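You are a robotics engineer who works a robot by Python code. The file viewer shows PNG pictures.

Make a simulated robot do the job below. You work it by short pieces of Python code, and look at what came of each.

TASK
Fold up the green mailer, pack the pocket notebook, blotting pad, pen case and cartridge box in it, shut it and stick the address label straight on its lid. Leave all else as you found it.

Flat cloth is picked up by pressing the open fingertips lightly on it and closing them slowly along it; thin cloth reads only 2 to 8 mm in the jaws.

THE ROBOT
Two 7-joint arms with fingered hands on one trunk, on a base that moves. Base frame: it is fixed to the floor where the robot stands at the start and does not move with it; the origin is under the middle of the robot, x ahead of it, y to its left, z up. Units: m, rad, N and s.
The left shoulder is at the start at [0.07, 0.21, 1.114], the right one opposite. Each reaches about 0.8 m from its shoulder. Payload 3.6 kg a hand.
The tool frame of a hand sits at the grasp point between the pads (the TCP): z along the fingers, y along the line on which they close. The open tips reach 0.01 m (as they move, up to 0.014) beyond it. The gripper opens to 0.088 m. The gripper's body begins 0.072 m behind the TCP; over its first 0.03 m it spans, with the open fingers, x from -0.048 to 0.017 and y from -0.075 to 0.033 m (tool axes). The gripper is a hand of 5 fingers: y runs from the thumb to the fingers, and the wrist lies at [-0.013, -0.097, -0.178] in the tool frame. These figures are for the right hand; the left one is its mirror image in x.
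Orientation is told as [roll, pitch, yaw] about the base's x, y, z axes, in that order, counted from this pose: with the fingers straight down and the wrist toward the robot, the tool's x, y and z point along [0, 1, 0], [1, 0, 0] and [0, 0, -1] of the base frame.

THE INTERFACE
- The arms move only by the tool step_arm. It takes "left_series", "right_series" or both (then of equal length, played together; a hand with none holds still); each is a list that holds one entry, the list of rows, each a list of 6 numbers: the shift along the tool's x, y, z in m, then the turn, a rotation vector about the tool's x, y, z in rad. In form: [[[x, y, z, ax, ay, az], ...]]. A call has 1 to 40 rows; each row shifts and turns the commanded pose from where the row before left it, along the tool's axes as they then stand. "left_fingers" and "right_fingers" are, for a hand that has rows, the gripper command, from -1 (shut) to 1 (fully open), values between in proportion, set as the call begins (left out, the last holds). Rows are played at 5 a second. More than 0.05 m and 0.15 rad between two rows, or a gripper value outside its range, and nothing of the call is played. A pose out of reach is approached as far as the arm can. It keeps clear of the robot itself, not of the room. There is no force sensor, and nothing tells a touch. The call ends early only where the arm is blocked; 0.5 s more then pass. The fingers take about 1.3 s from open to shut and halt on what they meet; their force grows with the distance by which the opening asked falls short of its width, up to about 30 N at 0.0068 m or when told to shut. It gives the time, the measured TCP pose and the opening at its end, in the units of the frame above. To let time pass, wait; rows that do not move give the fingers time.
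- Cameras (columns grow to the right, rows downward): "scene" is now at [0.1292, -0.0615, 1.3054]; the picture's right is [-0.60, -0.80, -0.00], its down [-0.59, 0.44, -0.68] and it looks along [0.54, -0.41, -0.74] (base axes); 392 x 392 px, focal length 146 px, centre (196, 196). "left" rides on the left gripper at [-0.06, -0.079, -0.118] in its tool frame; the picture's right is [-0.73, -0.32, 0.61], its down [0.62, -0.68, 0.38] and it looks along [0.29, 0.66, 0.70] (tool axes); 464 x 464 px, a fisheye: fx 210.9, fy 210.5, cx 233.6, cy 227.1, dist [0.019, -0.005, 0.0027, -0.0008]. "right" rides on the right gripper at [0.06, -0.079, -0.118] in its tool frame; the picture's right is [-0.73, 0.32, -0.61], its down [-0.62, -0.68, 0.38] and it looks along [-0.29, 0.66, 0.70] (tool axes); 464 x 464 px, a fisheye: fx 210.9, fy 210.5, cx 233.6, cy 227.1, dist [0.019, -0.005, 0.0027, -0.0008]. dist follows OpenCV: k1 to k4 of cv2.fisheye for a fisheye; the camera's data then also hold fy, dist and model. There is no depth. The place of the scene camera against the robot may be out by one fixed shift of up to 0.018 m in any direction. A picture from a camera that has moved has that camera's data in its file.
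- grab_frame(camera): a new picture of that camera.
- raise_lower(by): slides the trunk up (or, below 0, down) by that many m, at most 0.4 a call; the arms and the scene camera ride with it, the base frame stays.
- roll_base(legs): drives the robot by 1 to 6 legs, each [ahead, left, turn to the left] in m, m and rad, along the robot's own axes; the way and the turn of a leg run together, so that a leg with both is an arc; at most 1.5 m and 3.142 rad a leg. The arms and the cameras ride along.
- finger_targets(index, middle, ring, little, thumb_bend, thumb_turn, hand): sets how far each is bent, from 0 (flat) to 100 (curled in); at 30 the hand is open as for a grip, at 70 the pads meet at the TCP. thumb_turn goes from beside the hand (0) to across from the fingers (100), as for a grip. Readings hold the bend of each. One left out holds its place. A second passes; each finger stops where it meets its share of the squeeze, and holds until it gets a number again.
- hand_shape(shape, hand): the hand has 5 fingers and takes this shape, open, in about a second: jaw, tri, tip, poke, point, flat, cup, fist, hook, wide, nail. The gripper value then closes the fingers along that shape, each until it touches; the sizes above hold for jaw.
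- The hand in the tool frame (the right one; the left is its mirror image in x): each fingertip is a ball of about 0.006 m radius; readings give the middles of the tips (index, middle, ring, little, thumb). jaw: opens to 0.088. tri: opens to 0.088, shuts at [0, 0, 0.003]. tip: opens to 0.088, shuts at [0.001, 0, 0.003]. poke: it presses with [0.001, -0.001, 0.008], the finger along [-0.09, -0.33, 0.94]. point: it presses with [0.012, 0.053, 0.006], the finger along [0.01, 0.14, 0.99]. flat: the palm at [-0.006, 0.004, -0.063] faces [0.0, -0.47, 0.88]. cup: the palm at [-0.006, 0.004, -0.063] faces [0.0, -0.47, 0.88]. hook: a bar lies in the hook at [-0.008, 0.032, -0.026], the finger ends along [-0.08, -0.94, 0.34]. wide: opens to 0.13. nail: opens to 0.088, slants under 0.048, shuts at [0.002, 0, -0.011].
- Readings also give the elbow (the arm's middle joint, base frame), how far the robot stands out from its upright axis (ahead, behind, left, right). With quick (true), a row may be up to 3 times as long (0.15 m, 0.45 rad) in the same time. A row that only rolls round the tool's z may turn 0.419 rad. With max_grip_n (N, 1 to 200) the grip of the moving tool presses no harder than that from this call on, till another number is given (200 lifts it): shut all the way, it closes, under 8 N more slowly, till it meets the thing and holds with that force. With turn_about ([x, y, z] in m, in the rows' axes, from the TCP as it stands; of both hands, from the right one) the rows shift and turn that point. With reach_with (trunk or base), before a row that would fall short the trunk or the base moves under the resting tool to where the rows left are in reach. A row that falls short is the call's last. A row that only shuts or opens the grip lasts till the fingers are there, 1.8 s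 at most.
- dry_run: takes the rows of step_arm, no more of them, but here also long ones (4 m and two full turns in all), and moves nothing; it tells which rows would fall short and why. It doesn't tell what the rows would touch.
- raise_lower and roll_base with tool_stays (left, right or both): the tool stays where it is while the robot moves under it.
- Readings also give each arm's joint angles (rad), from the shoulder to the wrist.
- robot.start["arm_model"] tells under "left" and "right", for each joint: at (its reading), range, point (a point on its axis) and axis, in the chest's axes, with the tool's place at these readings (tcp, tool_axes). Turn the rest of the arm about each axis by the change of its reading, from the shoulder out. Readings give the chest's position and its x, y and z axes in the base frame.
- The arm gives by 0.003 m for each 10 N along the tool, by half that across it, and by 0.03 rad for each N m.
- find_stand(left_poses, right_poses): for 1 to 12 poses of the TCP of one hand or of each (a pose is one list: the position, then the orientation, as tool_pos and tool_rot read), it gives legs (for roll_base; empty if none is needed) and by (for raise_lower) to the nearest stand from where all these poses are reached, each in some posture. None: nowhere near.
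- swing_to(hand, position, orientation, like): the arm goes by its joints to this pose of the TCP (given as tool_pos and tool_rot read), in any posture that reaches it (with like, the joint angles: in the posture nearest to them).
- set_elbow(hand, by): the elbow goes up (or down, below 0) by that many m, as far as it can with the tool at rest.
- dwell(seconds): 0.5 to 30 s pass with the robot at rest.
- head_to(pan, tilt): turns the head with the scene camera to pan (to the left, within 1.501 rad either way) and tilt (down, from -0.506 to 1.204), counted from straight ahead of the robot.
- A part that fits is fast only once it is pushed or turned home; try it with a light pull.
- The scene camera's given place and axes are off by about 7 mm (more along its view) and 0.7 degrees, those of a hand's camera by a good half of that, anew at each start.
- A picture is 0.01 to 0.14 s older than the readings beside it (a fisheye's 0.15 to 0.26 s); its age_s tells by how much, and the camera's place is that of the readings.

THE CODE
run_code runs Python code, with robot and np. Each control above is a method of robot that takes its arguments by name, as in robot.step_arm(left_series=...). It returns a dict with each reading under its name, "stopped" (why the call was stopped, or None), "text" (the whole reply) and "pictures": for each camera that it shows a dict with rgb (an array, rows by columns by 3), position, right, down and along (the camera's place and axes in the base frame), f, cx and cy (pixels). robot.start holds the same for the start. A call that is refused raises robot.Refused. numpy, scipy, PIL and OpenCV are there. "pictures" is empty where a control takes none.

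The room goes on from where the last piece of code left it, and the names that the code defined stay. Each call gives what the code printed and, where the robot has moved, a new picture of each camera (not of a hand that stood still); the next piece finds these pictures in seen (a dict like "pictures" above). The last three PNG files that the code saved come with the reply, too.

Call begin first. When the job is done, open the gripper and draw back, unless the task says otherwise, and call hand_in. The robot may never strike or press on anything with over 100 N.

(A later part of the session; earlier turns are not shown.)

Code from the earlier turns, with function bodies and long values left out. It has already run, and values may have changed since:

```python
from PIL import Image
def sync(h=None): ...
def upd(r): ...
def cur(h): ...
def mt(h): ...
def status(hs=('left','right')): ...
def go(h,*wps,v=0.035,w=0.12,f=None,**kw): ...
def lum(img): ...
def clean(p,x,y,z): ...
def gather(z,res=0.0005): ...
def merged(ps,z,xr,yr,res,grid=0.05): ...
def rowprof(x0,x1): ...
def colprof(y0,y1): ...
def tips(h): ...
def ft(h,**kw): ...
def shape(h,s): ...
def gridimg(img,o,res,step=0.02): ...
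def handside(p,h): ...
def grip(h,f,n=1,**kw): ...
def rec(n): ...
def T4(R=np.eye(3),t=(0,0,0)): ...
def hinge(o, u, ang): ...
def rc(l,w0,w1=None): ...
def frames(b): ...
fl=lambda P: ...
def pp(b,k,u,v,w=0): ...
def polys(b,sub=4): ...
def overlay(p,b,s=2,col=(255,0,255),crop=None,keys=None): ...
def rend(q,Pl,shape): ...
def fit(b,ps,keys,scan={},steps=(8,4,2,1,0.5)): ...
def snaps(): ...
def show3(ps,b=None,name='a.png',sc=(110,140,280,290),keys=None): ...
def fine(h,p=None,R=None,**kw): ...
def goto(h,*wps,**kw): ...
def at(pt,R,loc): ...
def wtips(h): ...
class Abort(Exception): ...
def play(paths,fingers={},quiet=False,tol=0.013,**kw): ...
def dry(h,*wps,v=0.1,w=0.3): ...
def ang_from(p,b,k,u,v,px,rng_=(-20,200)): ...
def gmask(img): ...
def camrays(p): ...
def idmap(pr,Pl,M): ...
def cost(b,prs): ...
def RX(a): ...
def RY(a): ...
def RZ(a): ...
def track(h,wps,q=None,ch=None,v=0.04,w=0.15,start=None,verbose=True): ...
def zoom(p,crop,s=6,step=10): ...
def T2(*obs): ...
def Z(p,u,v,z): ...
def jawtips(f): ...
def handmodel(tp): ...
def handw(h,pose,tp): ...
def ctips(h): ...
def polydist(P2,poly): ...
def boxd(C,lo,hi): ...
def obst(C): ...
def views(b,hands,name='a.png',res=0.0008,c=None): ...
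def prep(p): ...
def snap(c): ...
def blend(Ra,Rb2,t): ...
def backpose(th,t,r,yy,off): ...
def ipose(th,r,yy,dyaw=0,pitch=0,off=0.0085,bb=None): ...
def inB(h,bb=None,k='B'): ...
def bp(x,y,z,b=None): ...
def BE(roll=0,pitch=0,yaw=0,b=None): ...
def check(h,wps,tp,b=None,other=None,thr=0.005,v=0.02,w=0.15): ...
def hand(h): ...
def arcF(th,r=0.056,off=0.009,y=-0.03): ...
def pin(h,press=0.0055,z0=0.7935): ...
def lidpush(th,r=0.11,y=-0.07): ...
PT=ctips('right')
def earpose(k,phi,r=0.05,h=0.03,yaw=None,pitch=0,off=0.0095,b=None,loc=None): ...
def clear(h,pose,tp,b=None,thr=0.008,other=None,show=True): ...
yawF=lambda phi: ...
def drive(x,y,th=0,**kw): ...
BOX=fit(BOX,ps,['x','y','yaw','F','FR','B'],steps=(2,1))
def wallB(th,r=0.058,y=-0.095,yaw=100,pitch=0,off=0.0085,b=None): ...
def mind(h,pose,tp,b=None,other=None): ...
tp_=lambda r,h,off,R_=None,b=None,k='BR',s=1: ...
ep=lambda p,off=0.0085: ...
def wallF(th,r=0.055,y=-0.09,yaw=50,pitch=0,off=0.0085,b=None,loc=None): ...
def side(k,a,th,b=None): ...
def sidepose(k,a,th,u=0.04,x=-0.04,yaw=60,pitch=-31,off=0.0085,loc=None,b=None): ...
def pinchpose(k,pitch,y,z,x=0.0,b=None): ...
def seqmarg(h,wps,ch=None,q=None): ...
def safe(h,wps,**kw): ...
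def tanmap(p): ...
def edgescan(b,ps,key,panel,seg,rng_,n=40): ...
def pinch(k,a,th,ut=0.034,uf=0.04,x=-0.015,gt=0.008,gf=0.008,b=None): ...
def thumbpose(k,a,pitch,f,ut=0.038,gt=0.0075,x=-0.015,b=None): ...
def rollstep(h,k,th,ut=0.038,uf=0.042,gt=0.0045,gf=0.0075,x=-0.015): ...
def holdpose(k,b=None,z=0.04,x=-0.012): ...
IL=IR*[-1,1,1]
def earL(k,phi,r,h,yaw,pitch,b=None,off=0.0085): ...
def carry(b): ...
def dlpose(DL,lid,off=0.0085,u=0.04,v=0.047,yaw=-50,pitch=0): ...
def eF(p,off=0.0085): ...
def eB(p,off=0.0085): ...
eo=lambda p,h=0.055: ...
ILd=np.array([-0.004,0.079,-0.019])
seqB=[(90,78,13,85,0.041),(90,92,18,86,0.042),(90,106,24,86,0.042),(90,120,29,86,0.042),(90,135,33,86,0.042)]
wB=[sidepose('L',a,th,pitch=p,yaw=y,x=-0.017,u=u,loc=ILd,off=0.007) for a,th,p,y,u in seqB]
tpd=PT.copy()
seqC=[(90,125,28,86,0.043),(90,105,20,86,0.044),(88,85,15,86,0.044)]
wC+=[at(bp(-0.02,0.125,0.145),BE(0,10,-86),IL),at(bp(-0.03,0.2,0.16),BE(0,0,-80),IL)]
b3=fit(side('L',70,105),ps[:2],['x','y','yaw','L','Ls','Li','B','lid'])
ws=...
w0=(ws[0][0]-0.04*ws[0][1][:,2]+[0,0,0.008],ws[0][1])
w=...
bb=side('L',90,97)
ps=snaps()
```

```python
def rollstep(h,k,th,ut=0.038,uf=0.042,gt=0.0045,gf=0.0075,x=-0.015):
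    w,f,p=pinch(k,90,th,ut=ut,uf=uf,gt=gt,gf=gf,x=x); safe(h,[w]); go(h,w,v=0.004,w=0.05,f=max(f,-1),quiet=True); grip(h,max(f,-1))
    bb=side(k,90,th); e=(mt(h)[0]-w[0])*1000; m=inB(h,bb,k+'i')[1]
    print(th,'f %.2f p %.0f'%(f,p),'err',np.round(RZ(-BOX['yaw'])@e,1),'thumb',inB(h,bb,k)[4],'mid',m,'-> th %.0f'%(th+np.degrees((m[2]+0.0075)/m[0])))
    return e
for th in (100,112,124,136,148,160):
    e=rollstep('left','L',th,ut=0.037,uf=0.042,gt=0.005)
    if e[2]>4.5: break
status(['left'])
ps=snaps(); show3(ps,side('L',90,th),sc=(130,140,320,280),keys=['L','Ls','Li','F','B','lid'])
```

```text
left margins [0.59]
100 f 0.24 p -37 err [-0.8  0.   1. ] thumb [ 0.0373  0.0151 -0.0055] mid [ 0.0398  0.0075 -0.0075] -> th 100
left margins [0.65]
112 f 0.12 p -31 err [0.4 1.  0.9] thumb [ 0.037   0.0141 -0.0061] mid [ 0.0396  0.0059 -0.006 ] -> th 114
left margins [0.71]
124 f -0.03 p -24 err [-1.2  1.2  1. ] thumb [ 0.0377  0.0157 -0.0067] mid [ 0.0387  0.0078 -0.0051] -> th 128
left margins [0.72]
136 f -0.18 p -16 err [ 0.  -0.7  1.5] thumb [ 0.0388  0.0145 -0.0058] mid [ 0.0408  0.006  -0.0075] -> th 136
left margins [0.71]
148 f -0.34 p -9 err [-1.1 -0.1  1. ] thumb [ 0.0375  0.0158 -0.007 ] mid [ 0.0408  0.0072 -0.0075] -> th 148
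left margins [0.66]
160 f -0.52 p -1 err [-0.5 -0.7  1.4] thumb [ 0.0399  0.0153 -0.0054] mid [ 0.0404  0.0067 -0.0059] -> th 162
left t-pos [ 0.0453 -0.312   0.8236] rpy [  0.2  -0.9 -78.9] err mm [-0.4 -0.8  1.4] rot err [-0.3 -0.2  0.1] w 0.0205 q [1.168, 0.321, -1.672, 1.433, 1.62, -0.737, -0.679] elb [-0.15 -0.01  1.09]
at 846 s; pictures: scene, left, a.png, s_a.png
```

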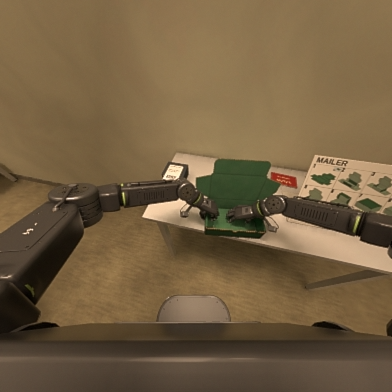

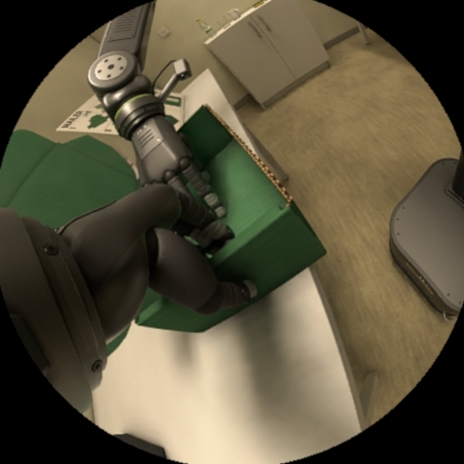

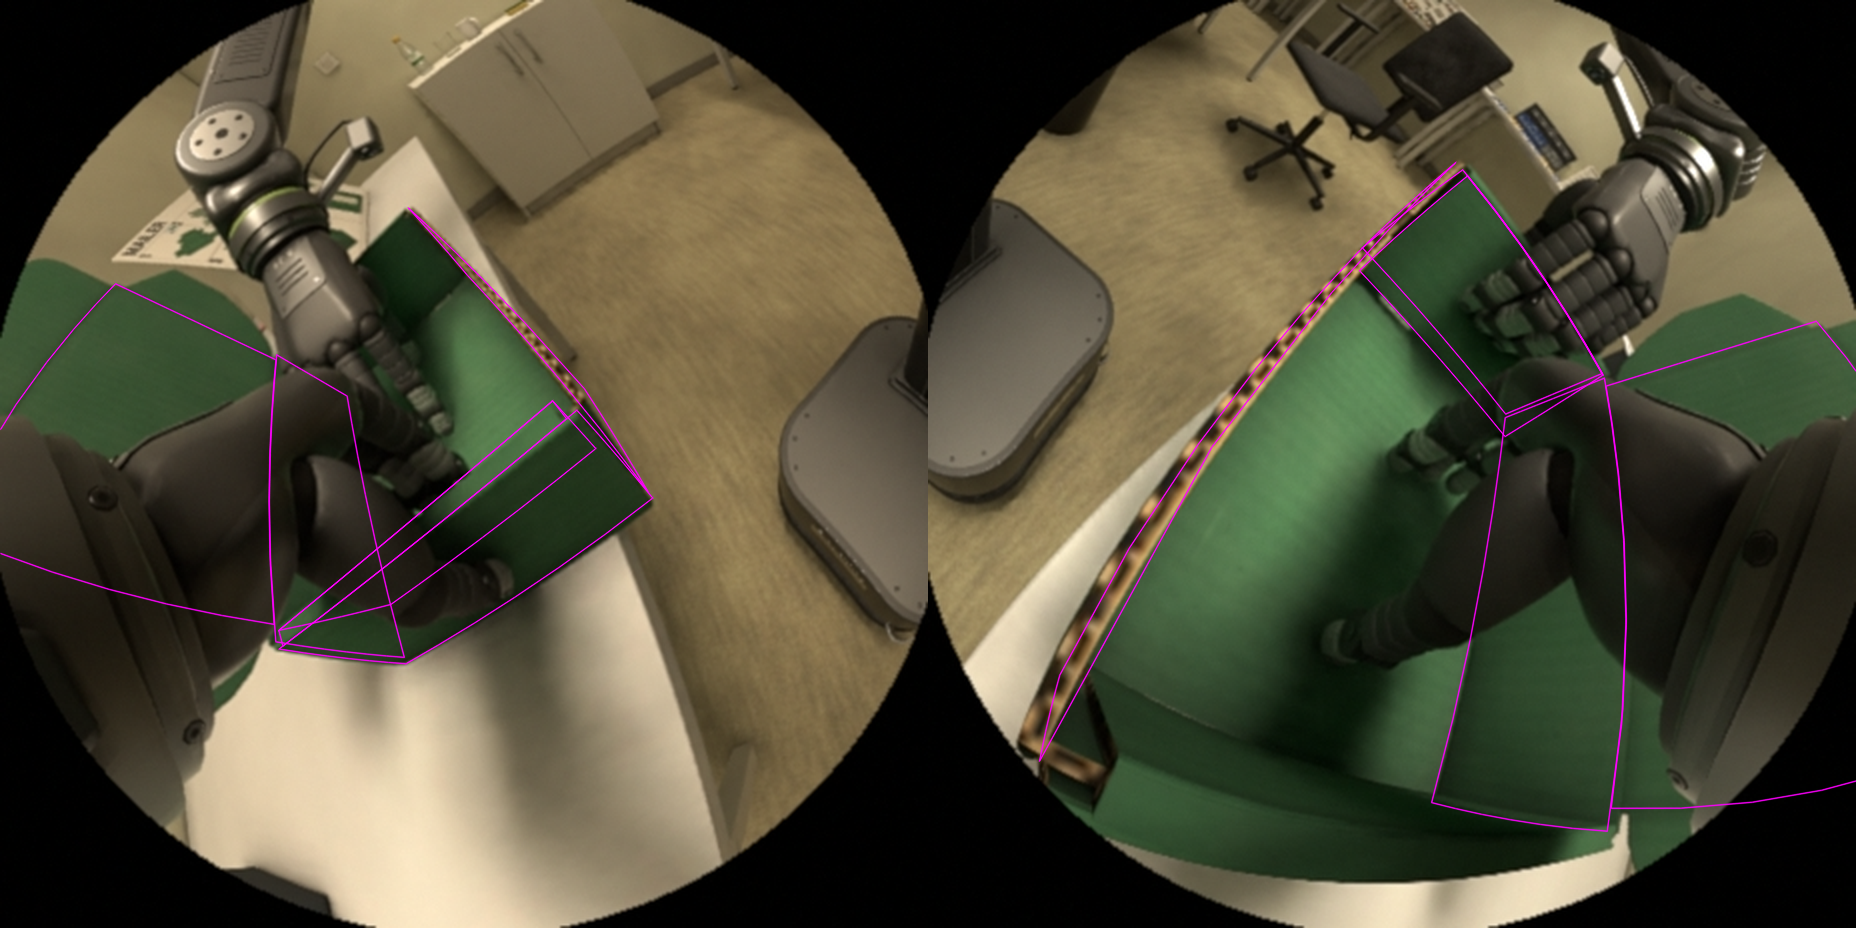

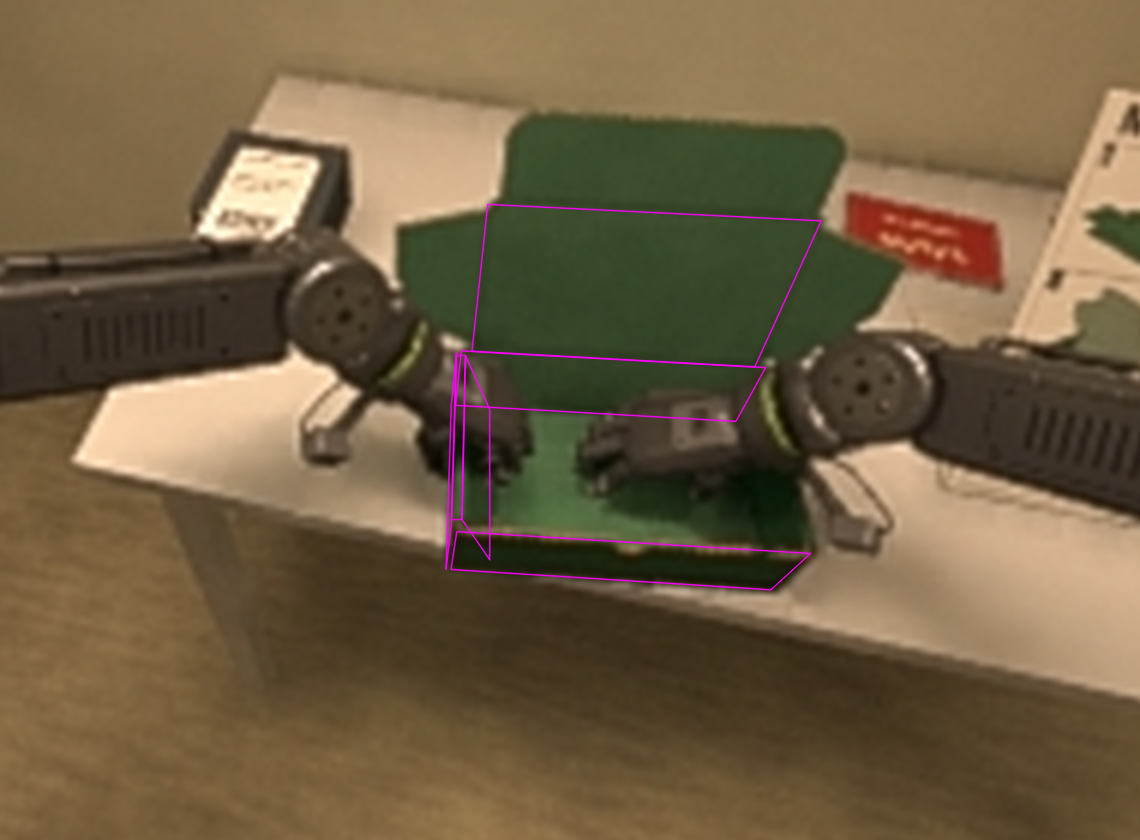

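```python
w,f,p=pinch('L',90,172,ut=0.039,uf=0.037,gt=0.006,gf=0.0075); print(f,p)
go('left',w,v=0.0012,w=0.02,f=-1,max_grip_n=200); grip('left',-1,n=5); status(['left'])
bb=side('L',90,180); print('thumb',inB('left',bb,'L')[4],'tips',inB('left',bb,'Li')[:4])
ps=snaps(); show3(ps,bb,sc=(130,140,320,280),keys=['L','Ls','Li','F','B','lid'])
```

```text
-0.6912872571542861 2.481829868640726
left t-pos [ 0.0449 -0.3078  0.8227] rpy [ -0.1   2.  -79.1] err mm [ 0.2 -1.1 -0.7] rot err [-0.5 -0.  -0.1] w 0.0134 q [1.192, 0.311, -1.693, 1.438, 1.593, -0.766, -0.637] elb [-0.15 -0.01  1.09]
left t-pos [ 0.045  -0.307   0.8241] rpy [  0.1   2.1 -79.1] err mm [ 0.3 -0.3  0.7] rot err [-0.4 -0.1 -0.1] w 0.013 q [1.192, 0.312, -1.693, 1.438, 1.592, -0.768, -0.635] elb [-0.15 -0.01  1.09]
thumb [ 0.0413  0.0157 -0.0045] tips [[ 0.0328  0.0219 -0.011 ]
 [ 0.0337  0.0062 -0.0123]
 [ 0.0303 -0.0076 -0.0126]
 [ 0.0213 -0.0205 -0.0124]]
at 849 s; pictures: scene, left, a.png, s_a.png
```

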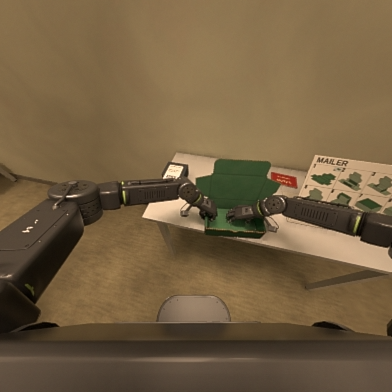

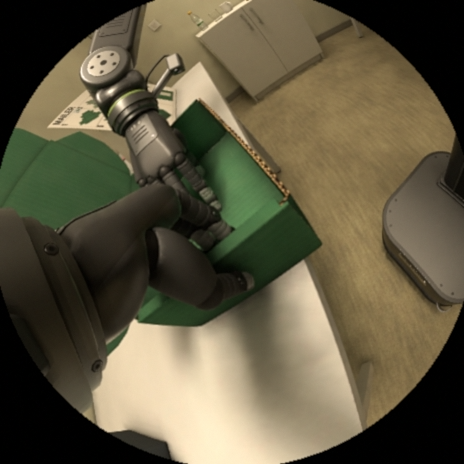

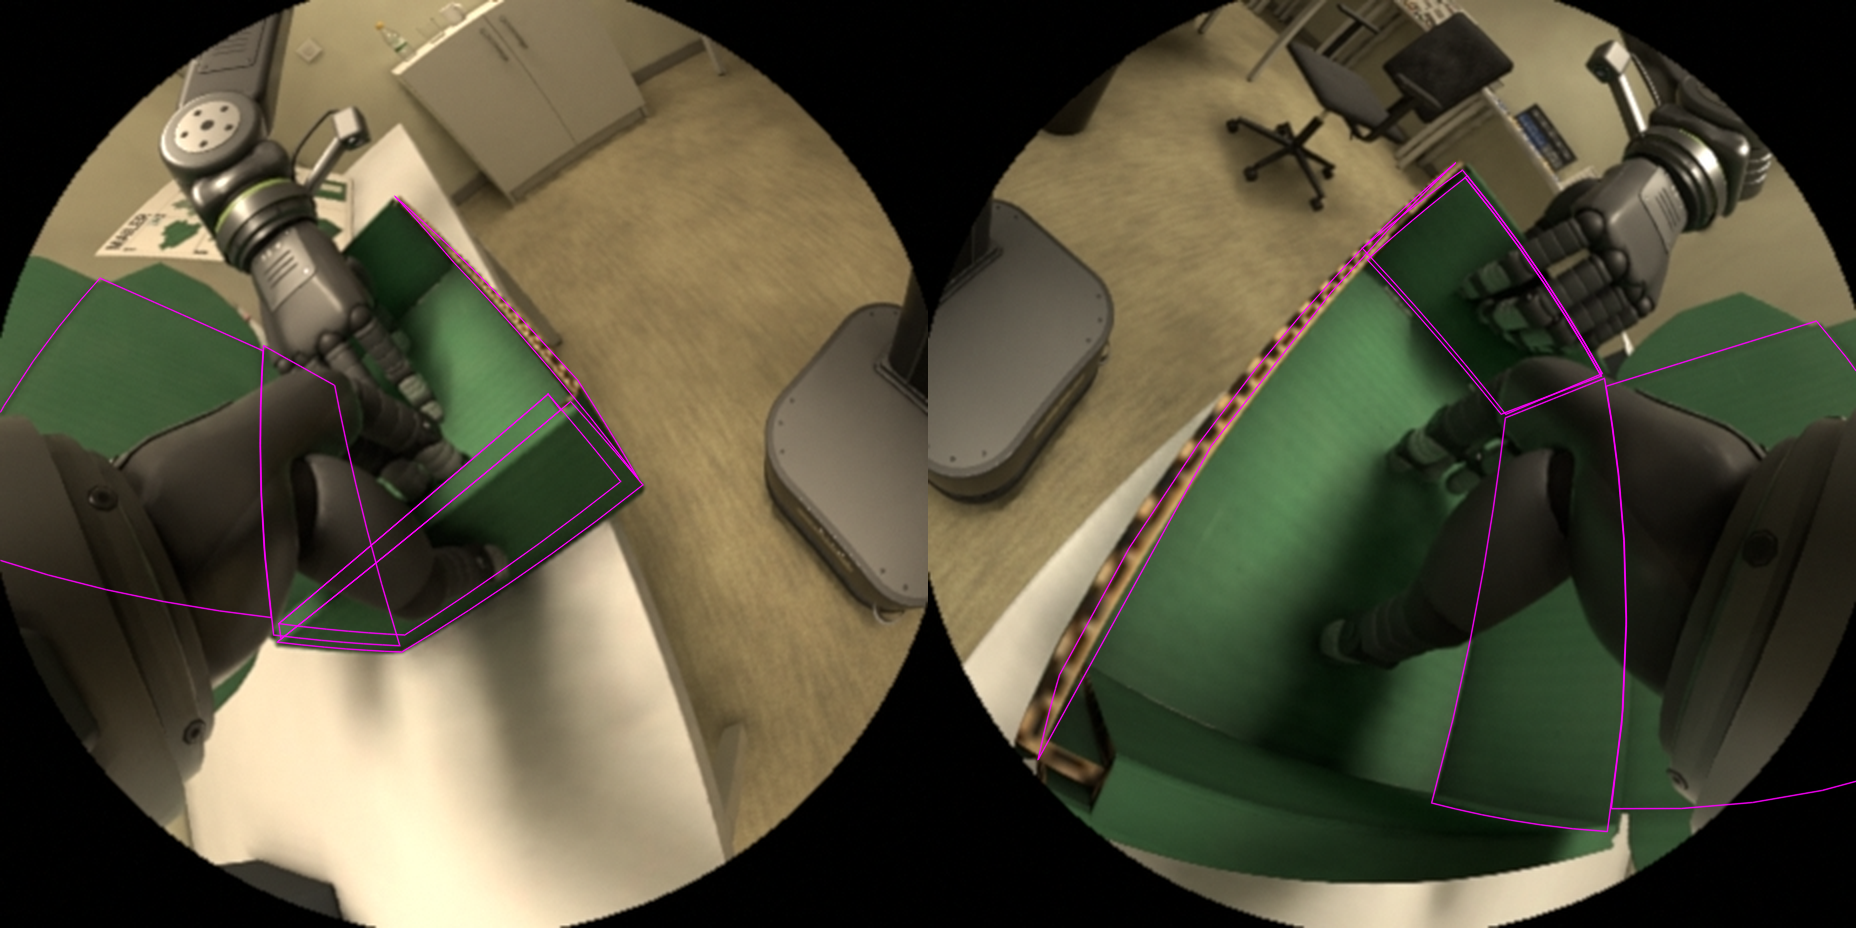

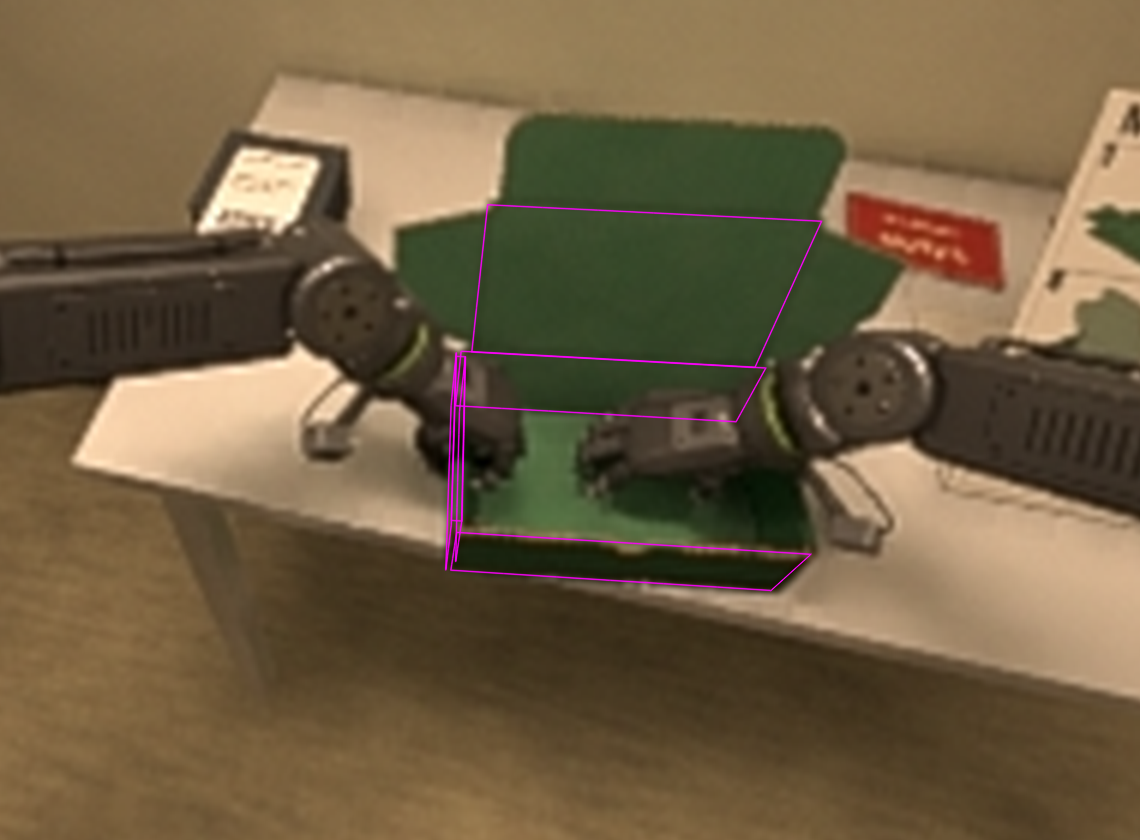

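```python
w1=(bp(-0.015,0.1197-0.0085,0.040),BE(0,2,-90)); w2=(bp(-0.015,0.1197-0.0085,0.028),BE(0,2,-90))
clear('left',w2,jawtips(-0.55),side('L',90,168),thr=0.008)
go('left',w1,v=0.002,f=-0.5,quiet=True); grip('left',-0.5,n=2); go('left',w2,v=0.003)
print('thumb',inB('left',bb,'L')[4],'tips',inB('left',bb,'Li')[:4])
w3=(bp(-0.015,0.1197-0.0045,0.028),BE(0,2,-90)); go('left',w3,v=0.0012,f=-1,max_grip_n=200); grip('left',-1,n=5); status(['left'])
print('thumb',inB('left',bb,'L')[4],'tips',inB('left',bb,'Li')[:4])
ps=snaps(); show3(ps,bb,sc=(130,140,320,280),keys=['L','Ls','Li','F','B','lid'])
```

```text
FL: thumb_tip 1, thumb 5 | L: thumb_tip -1, thumb 3 | Ls: thumb 3 | Li: middle_tip -2, index_tip -2, ring_tip -1, little_tip 2
left t-pos [ 0.0436 -0.3084  0.8136] rpy [  0.    1.7 -79.1] err mm [-1.4 -0.2  3.6] rot err [-0.3 -0.1 -0.1] w 0.0219 q [1.162, 0.302, -1.689, 1.407, 1.593, -0.754, -0.667] elb [-0.15 -0.01  1.08]
thumb [ 0.0294  0.0159 -0.0098] tips [[ 0.0449  0.0219 -0.0185]
 [ 0.0446  0.0078 -0.0183]
 [ 0.0421 -0.0059 -0.0179]
 [ 0.0319 -0.0186 -0.0208]]
left t-pos [ 0.0449 -0.3067  0.8112] rpy [  0.1   1.7 -79.7] err mm [ 0.6 -2.4  1.2] rot err [-0.3 -0.1 -0.7] w 0.0012 q [1.18, 0.307, -1.712, 1.408, 1.623, -0.742, -0.686] elb [-0.15 -0.01  1.09]
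left t-pos [ 0.0449 -0.3067  0.8112] rpy [  0.1   1.7 -79.8] err mm [ 0.6 -2.4  1.2] rot err [-0.3 -0.1 -0.8] w 0.001 q [1.18, 0.307, -1.712, 1.408, 1.625, -0.742, -0.689] elb [-0.15 -0.01  1.09]
thumb [ 0.0273  0.0144 -0.003 ] tips [[ 0.0462  0.0199 -0.0041]
 [ 0.048   0.0064 -0.0049]
 [ 0.0436 -0.0092 -0.0069]
 [ 0.0339 -0.0213 -0.0062]]
at 858 s; pictures: scene, left, a.png, s_a.png
```

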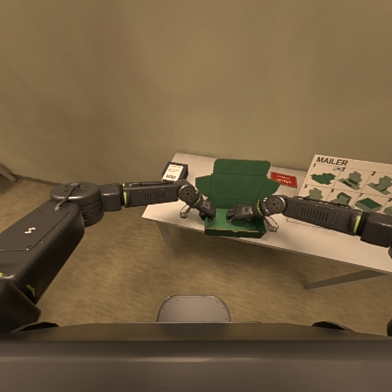

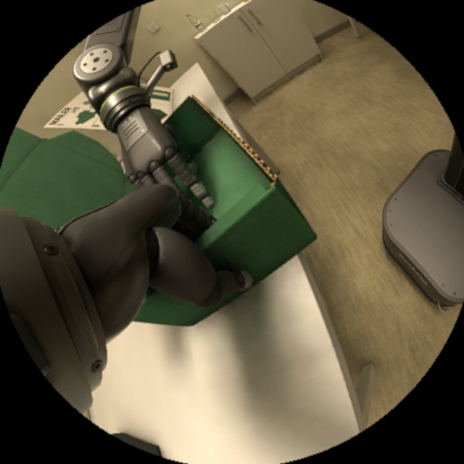

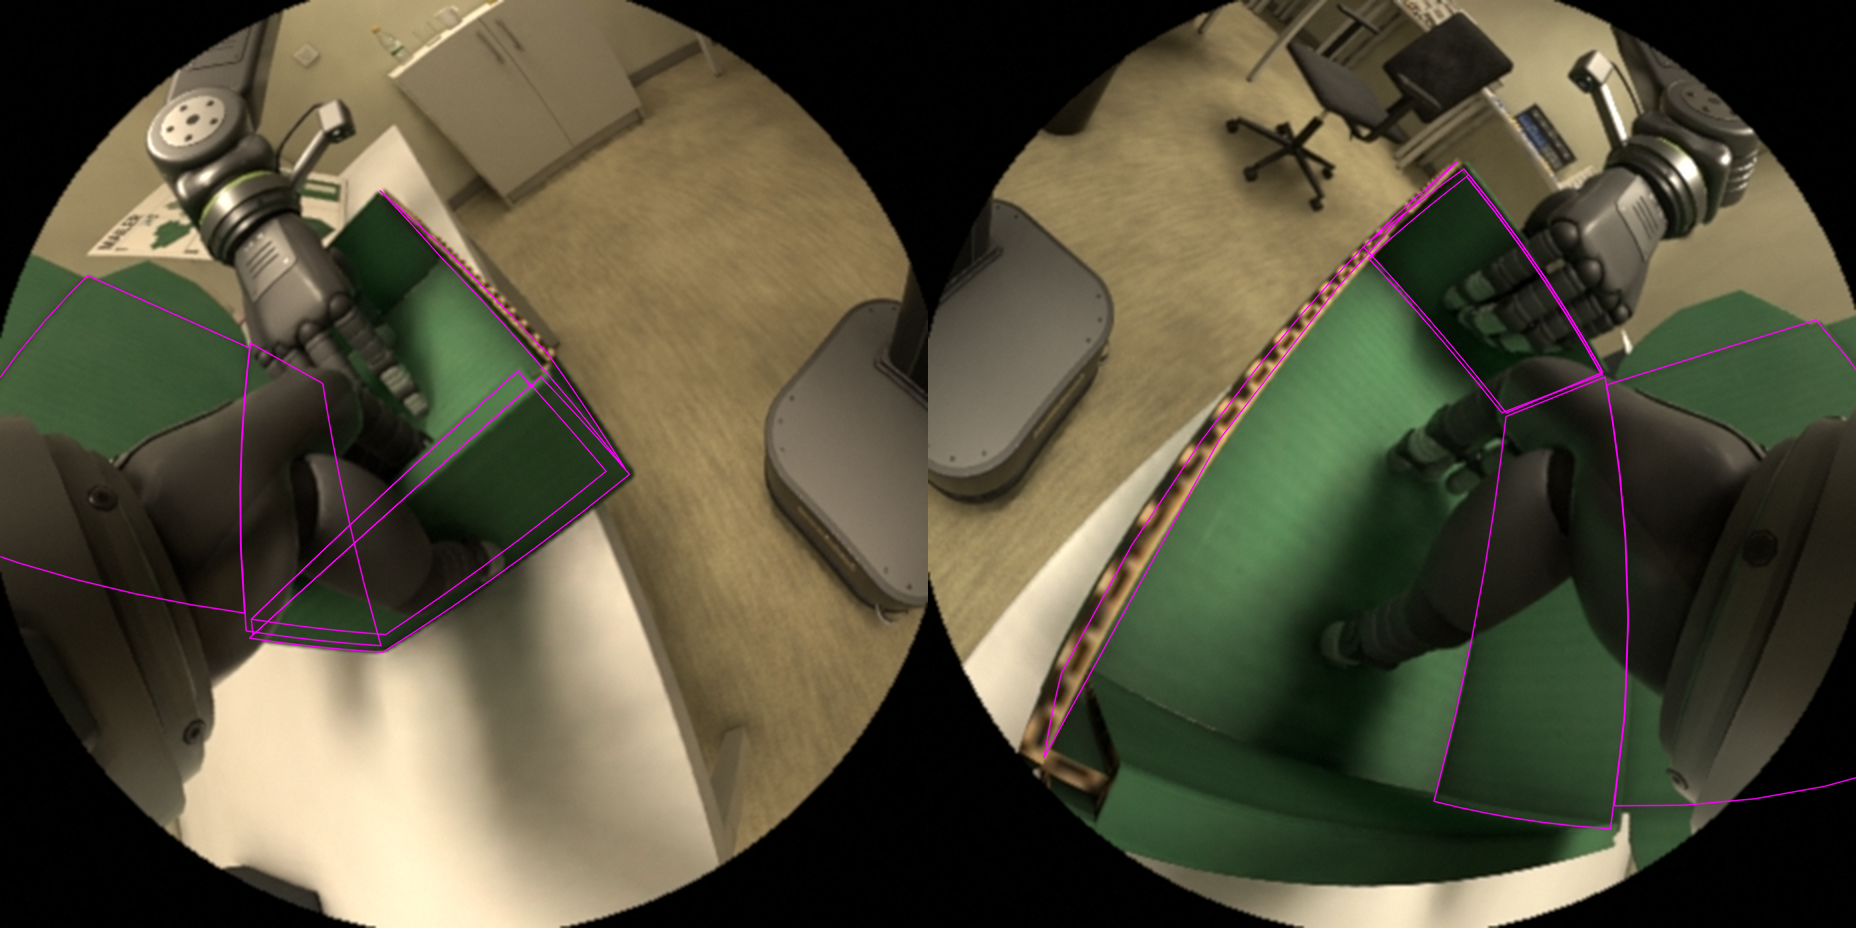

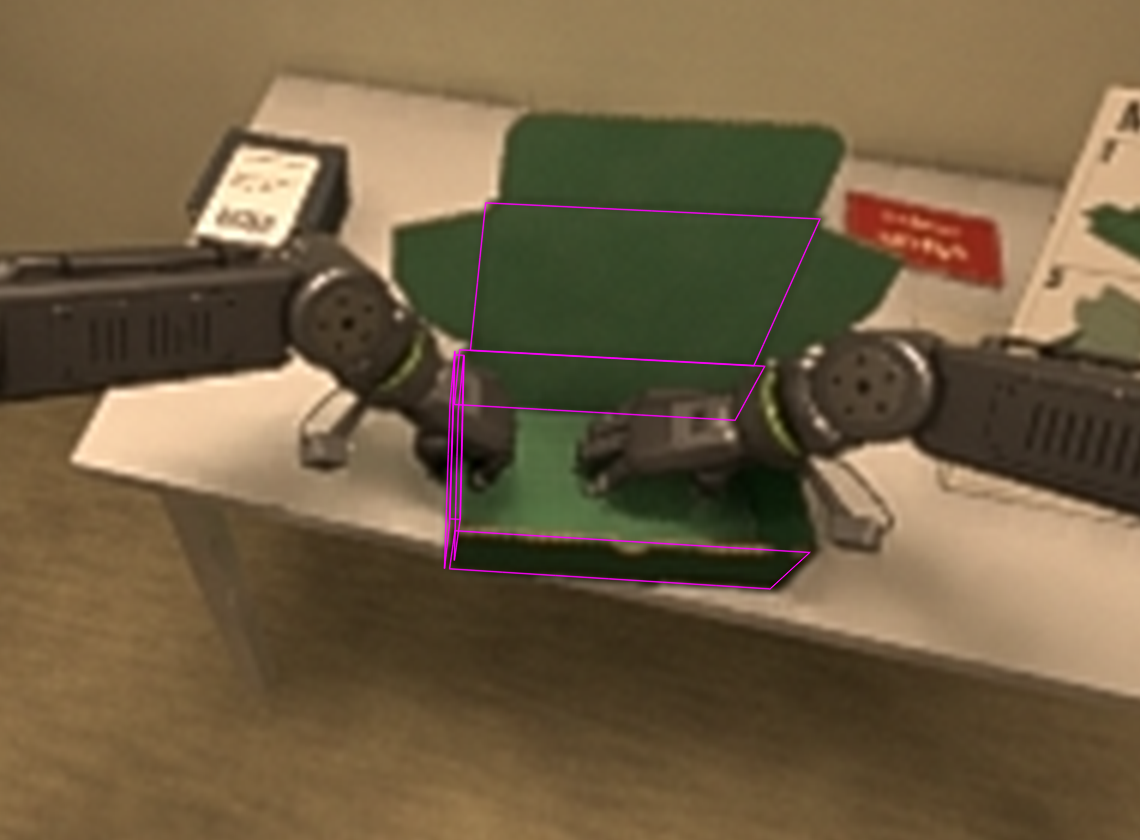

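```python
sync('left'); grip('left',-0.3,n=3); p,R=cur('left')
go('left',(p+[0,0,0.08],R),v=0.015,quiet=True)
w=(bp(-0.05,0.17,0.17),BE(0,10,-75)); safe('left',[w]); go('left',w,v=0.02,f=1.0)
upd(robot.dwell(seconds=2))
BOX.update(L=90,Ls=90,Li=90,BL=90,FL=90)
ps=snaps(); show3(ps,BOX,sc=(130,140,320,280),keys=['L','Ls','Li','F','B','lid'])
q=dict(ps[2]); q['rgb']=np.clip(ps[2]['rgb']*1.8,0,255).astype(np.uint8)
Image.fromarray(np.hstack([zoom(q,(210,80,340,210),7),overlay(q,BOX,7,crop=(210,80,340,210),keys=['Li'])])).save('z.png')
```

```text
left margins [0.42]
left t-pos [-0.0033 -0.2554  0.9511] rpy [  0.3  10.  -63. ] err mm [-2.8  1.8 -0.9] rot err [ 0.1 -0.3  1. ] w 0.0816 q [1.51, 0.553, -1.707, 1.948, 1.428, -0.963, 0.059] elb [-0.17  0.05  1.18]
at 866 s; pictures: scene, left, a.png, s_a.png, z.png
```

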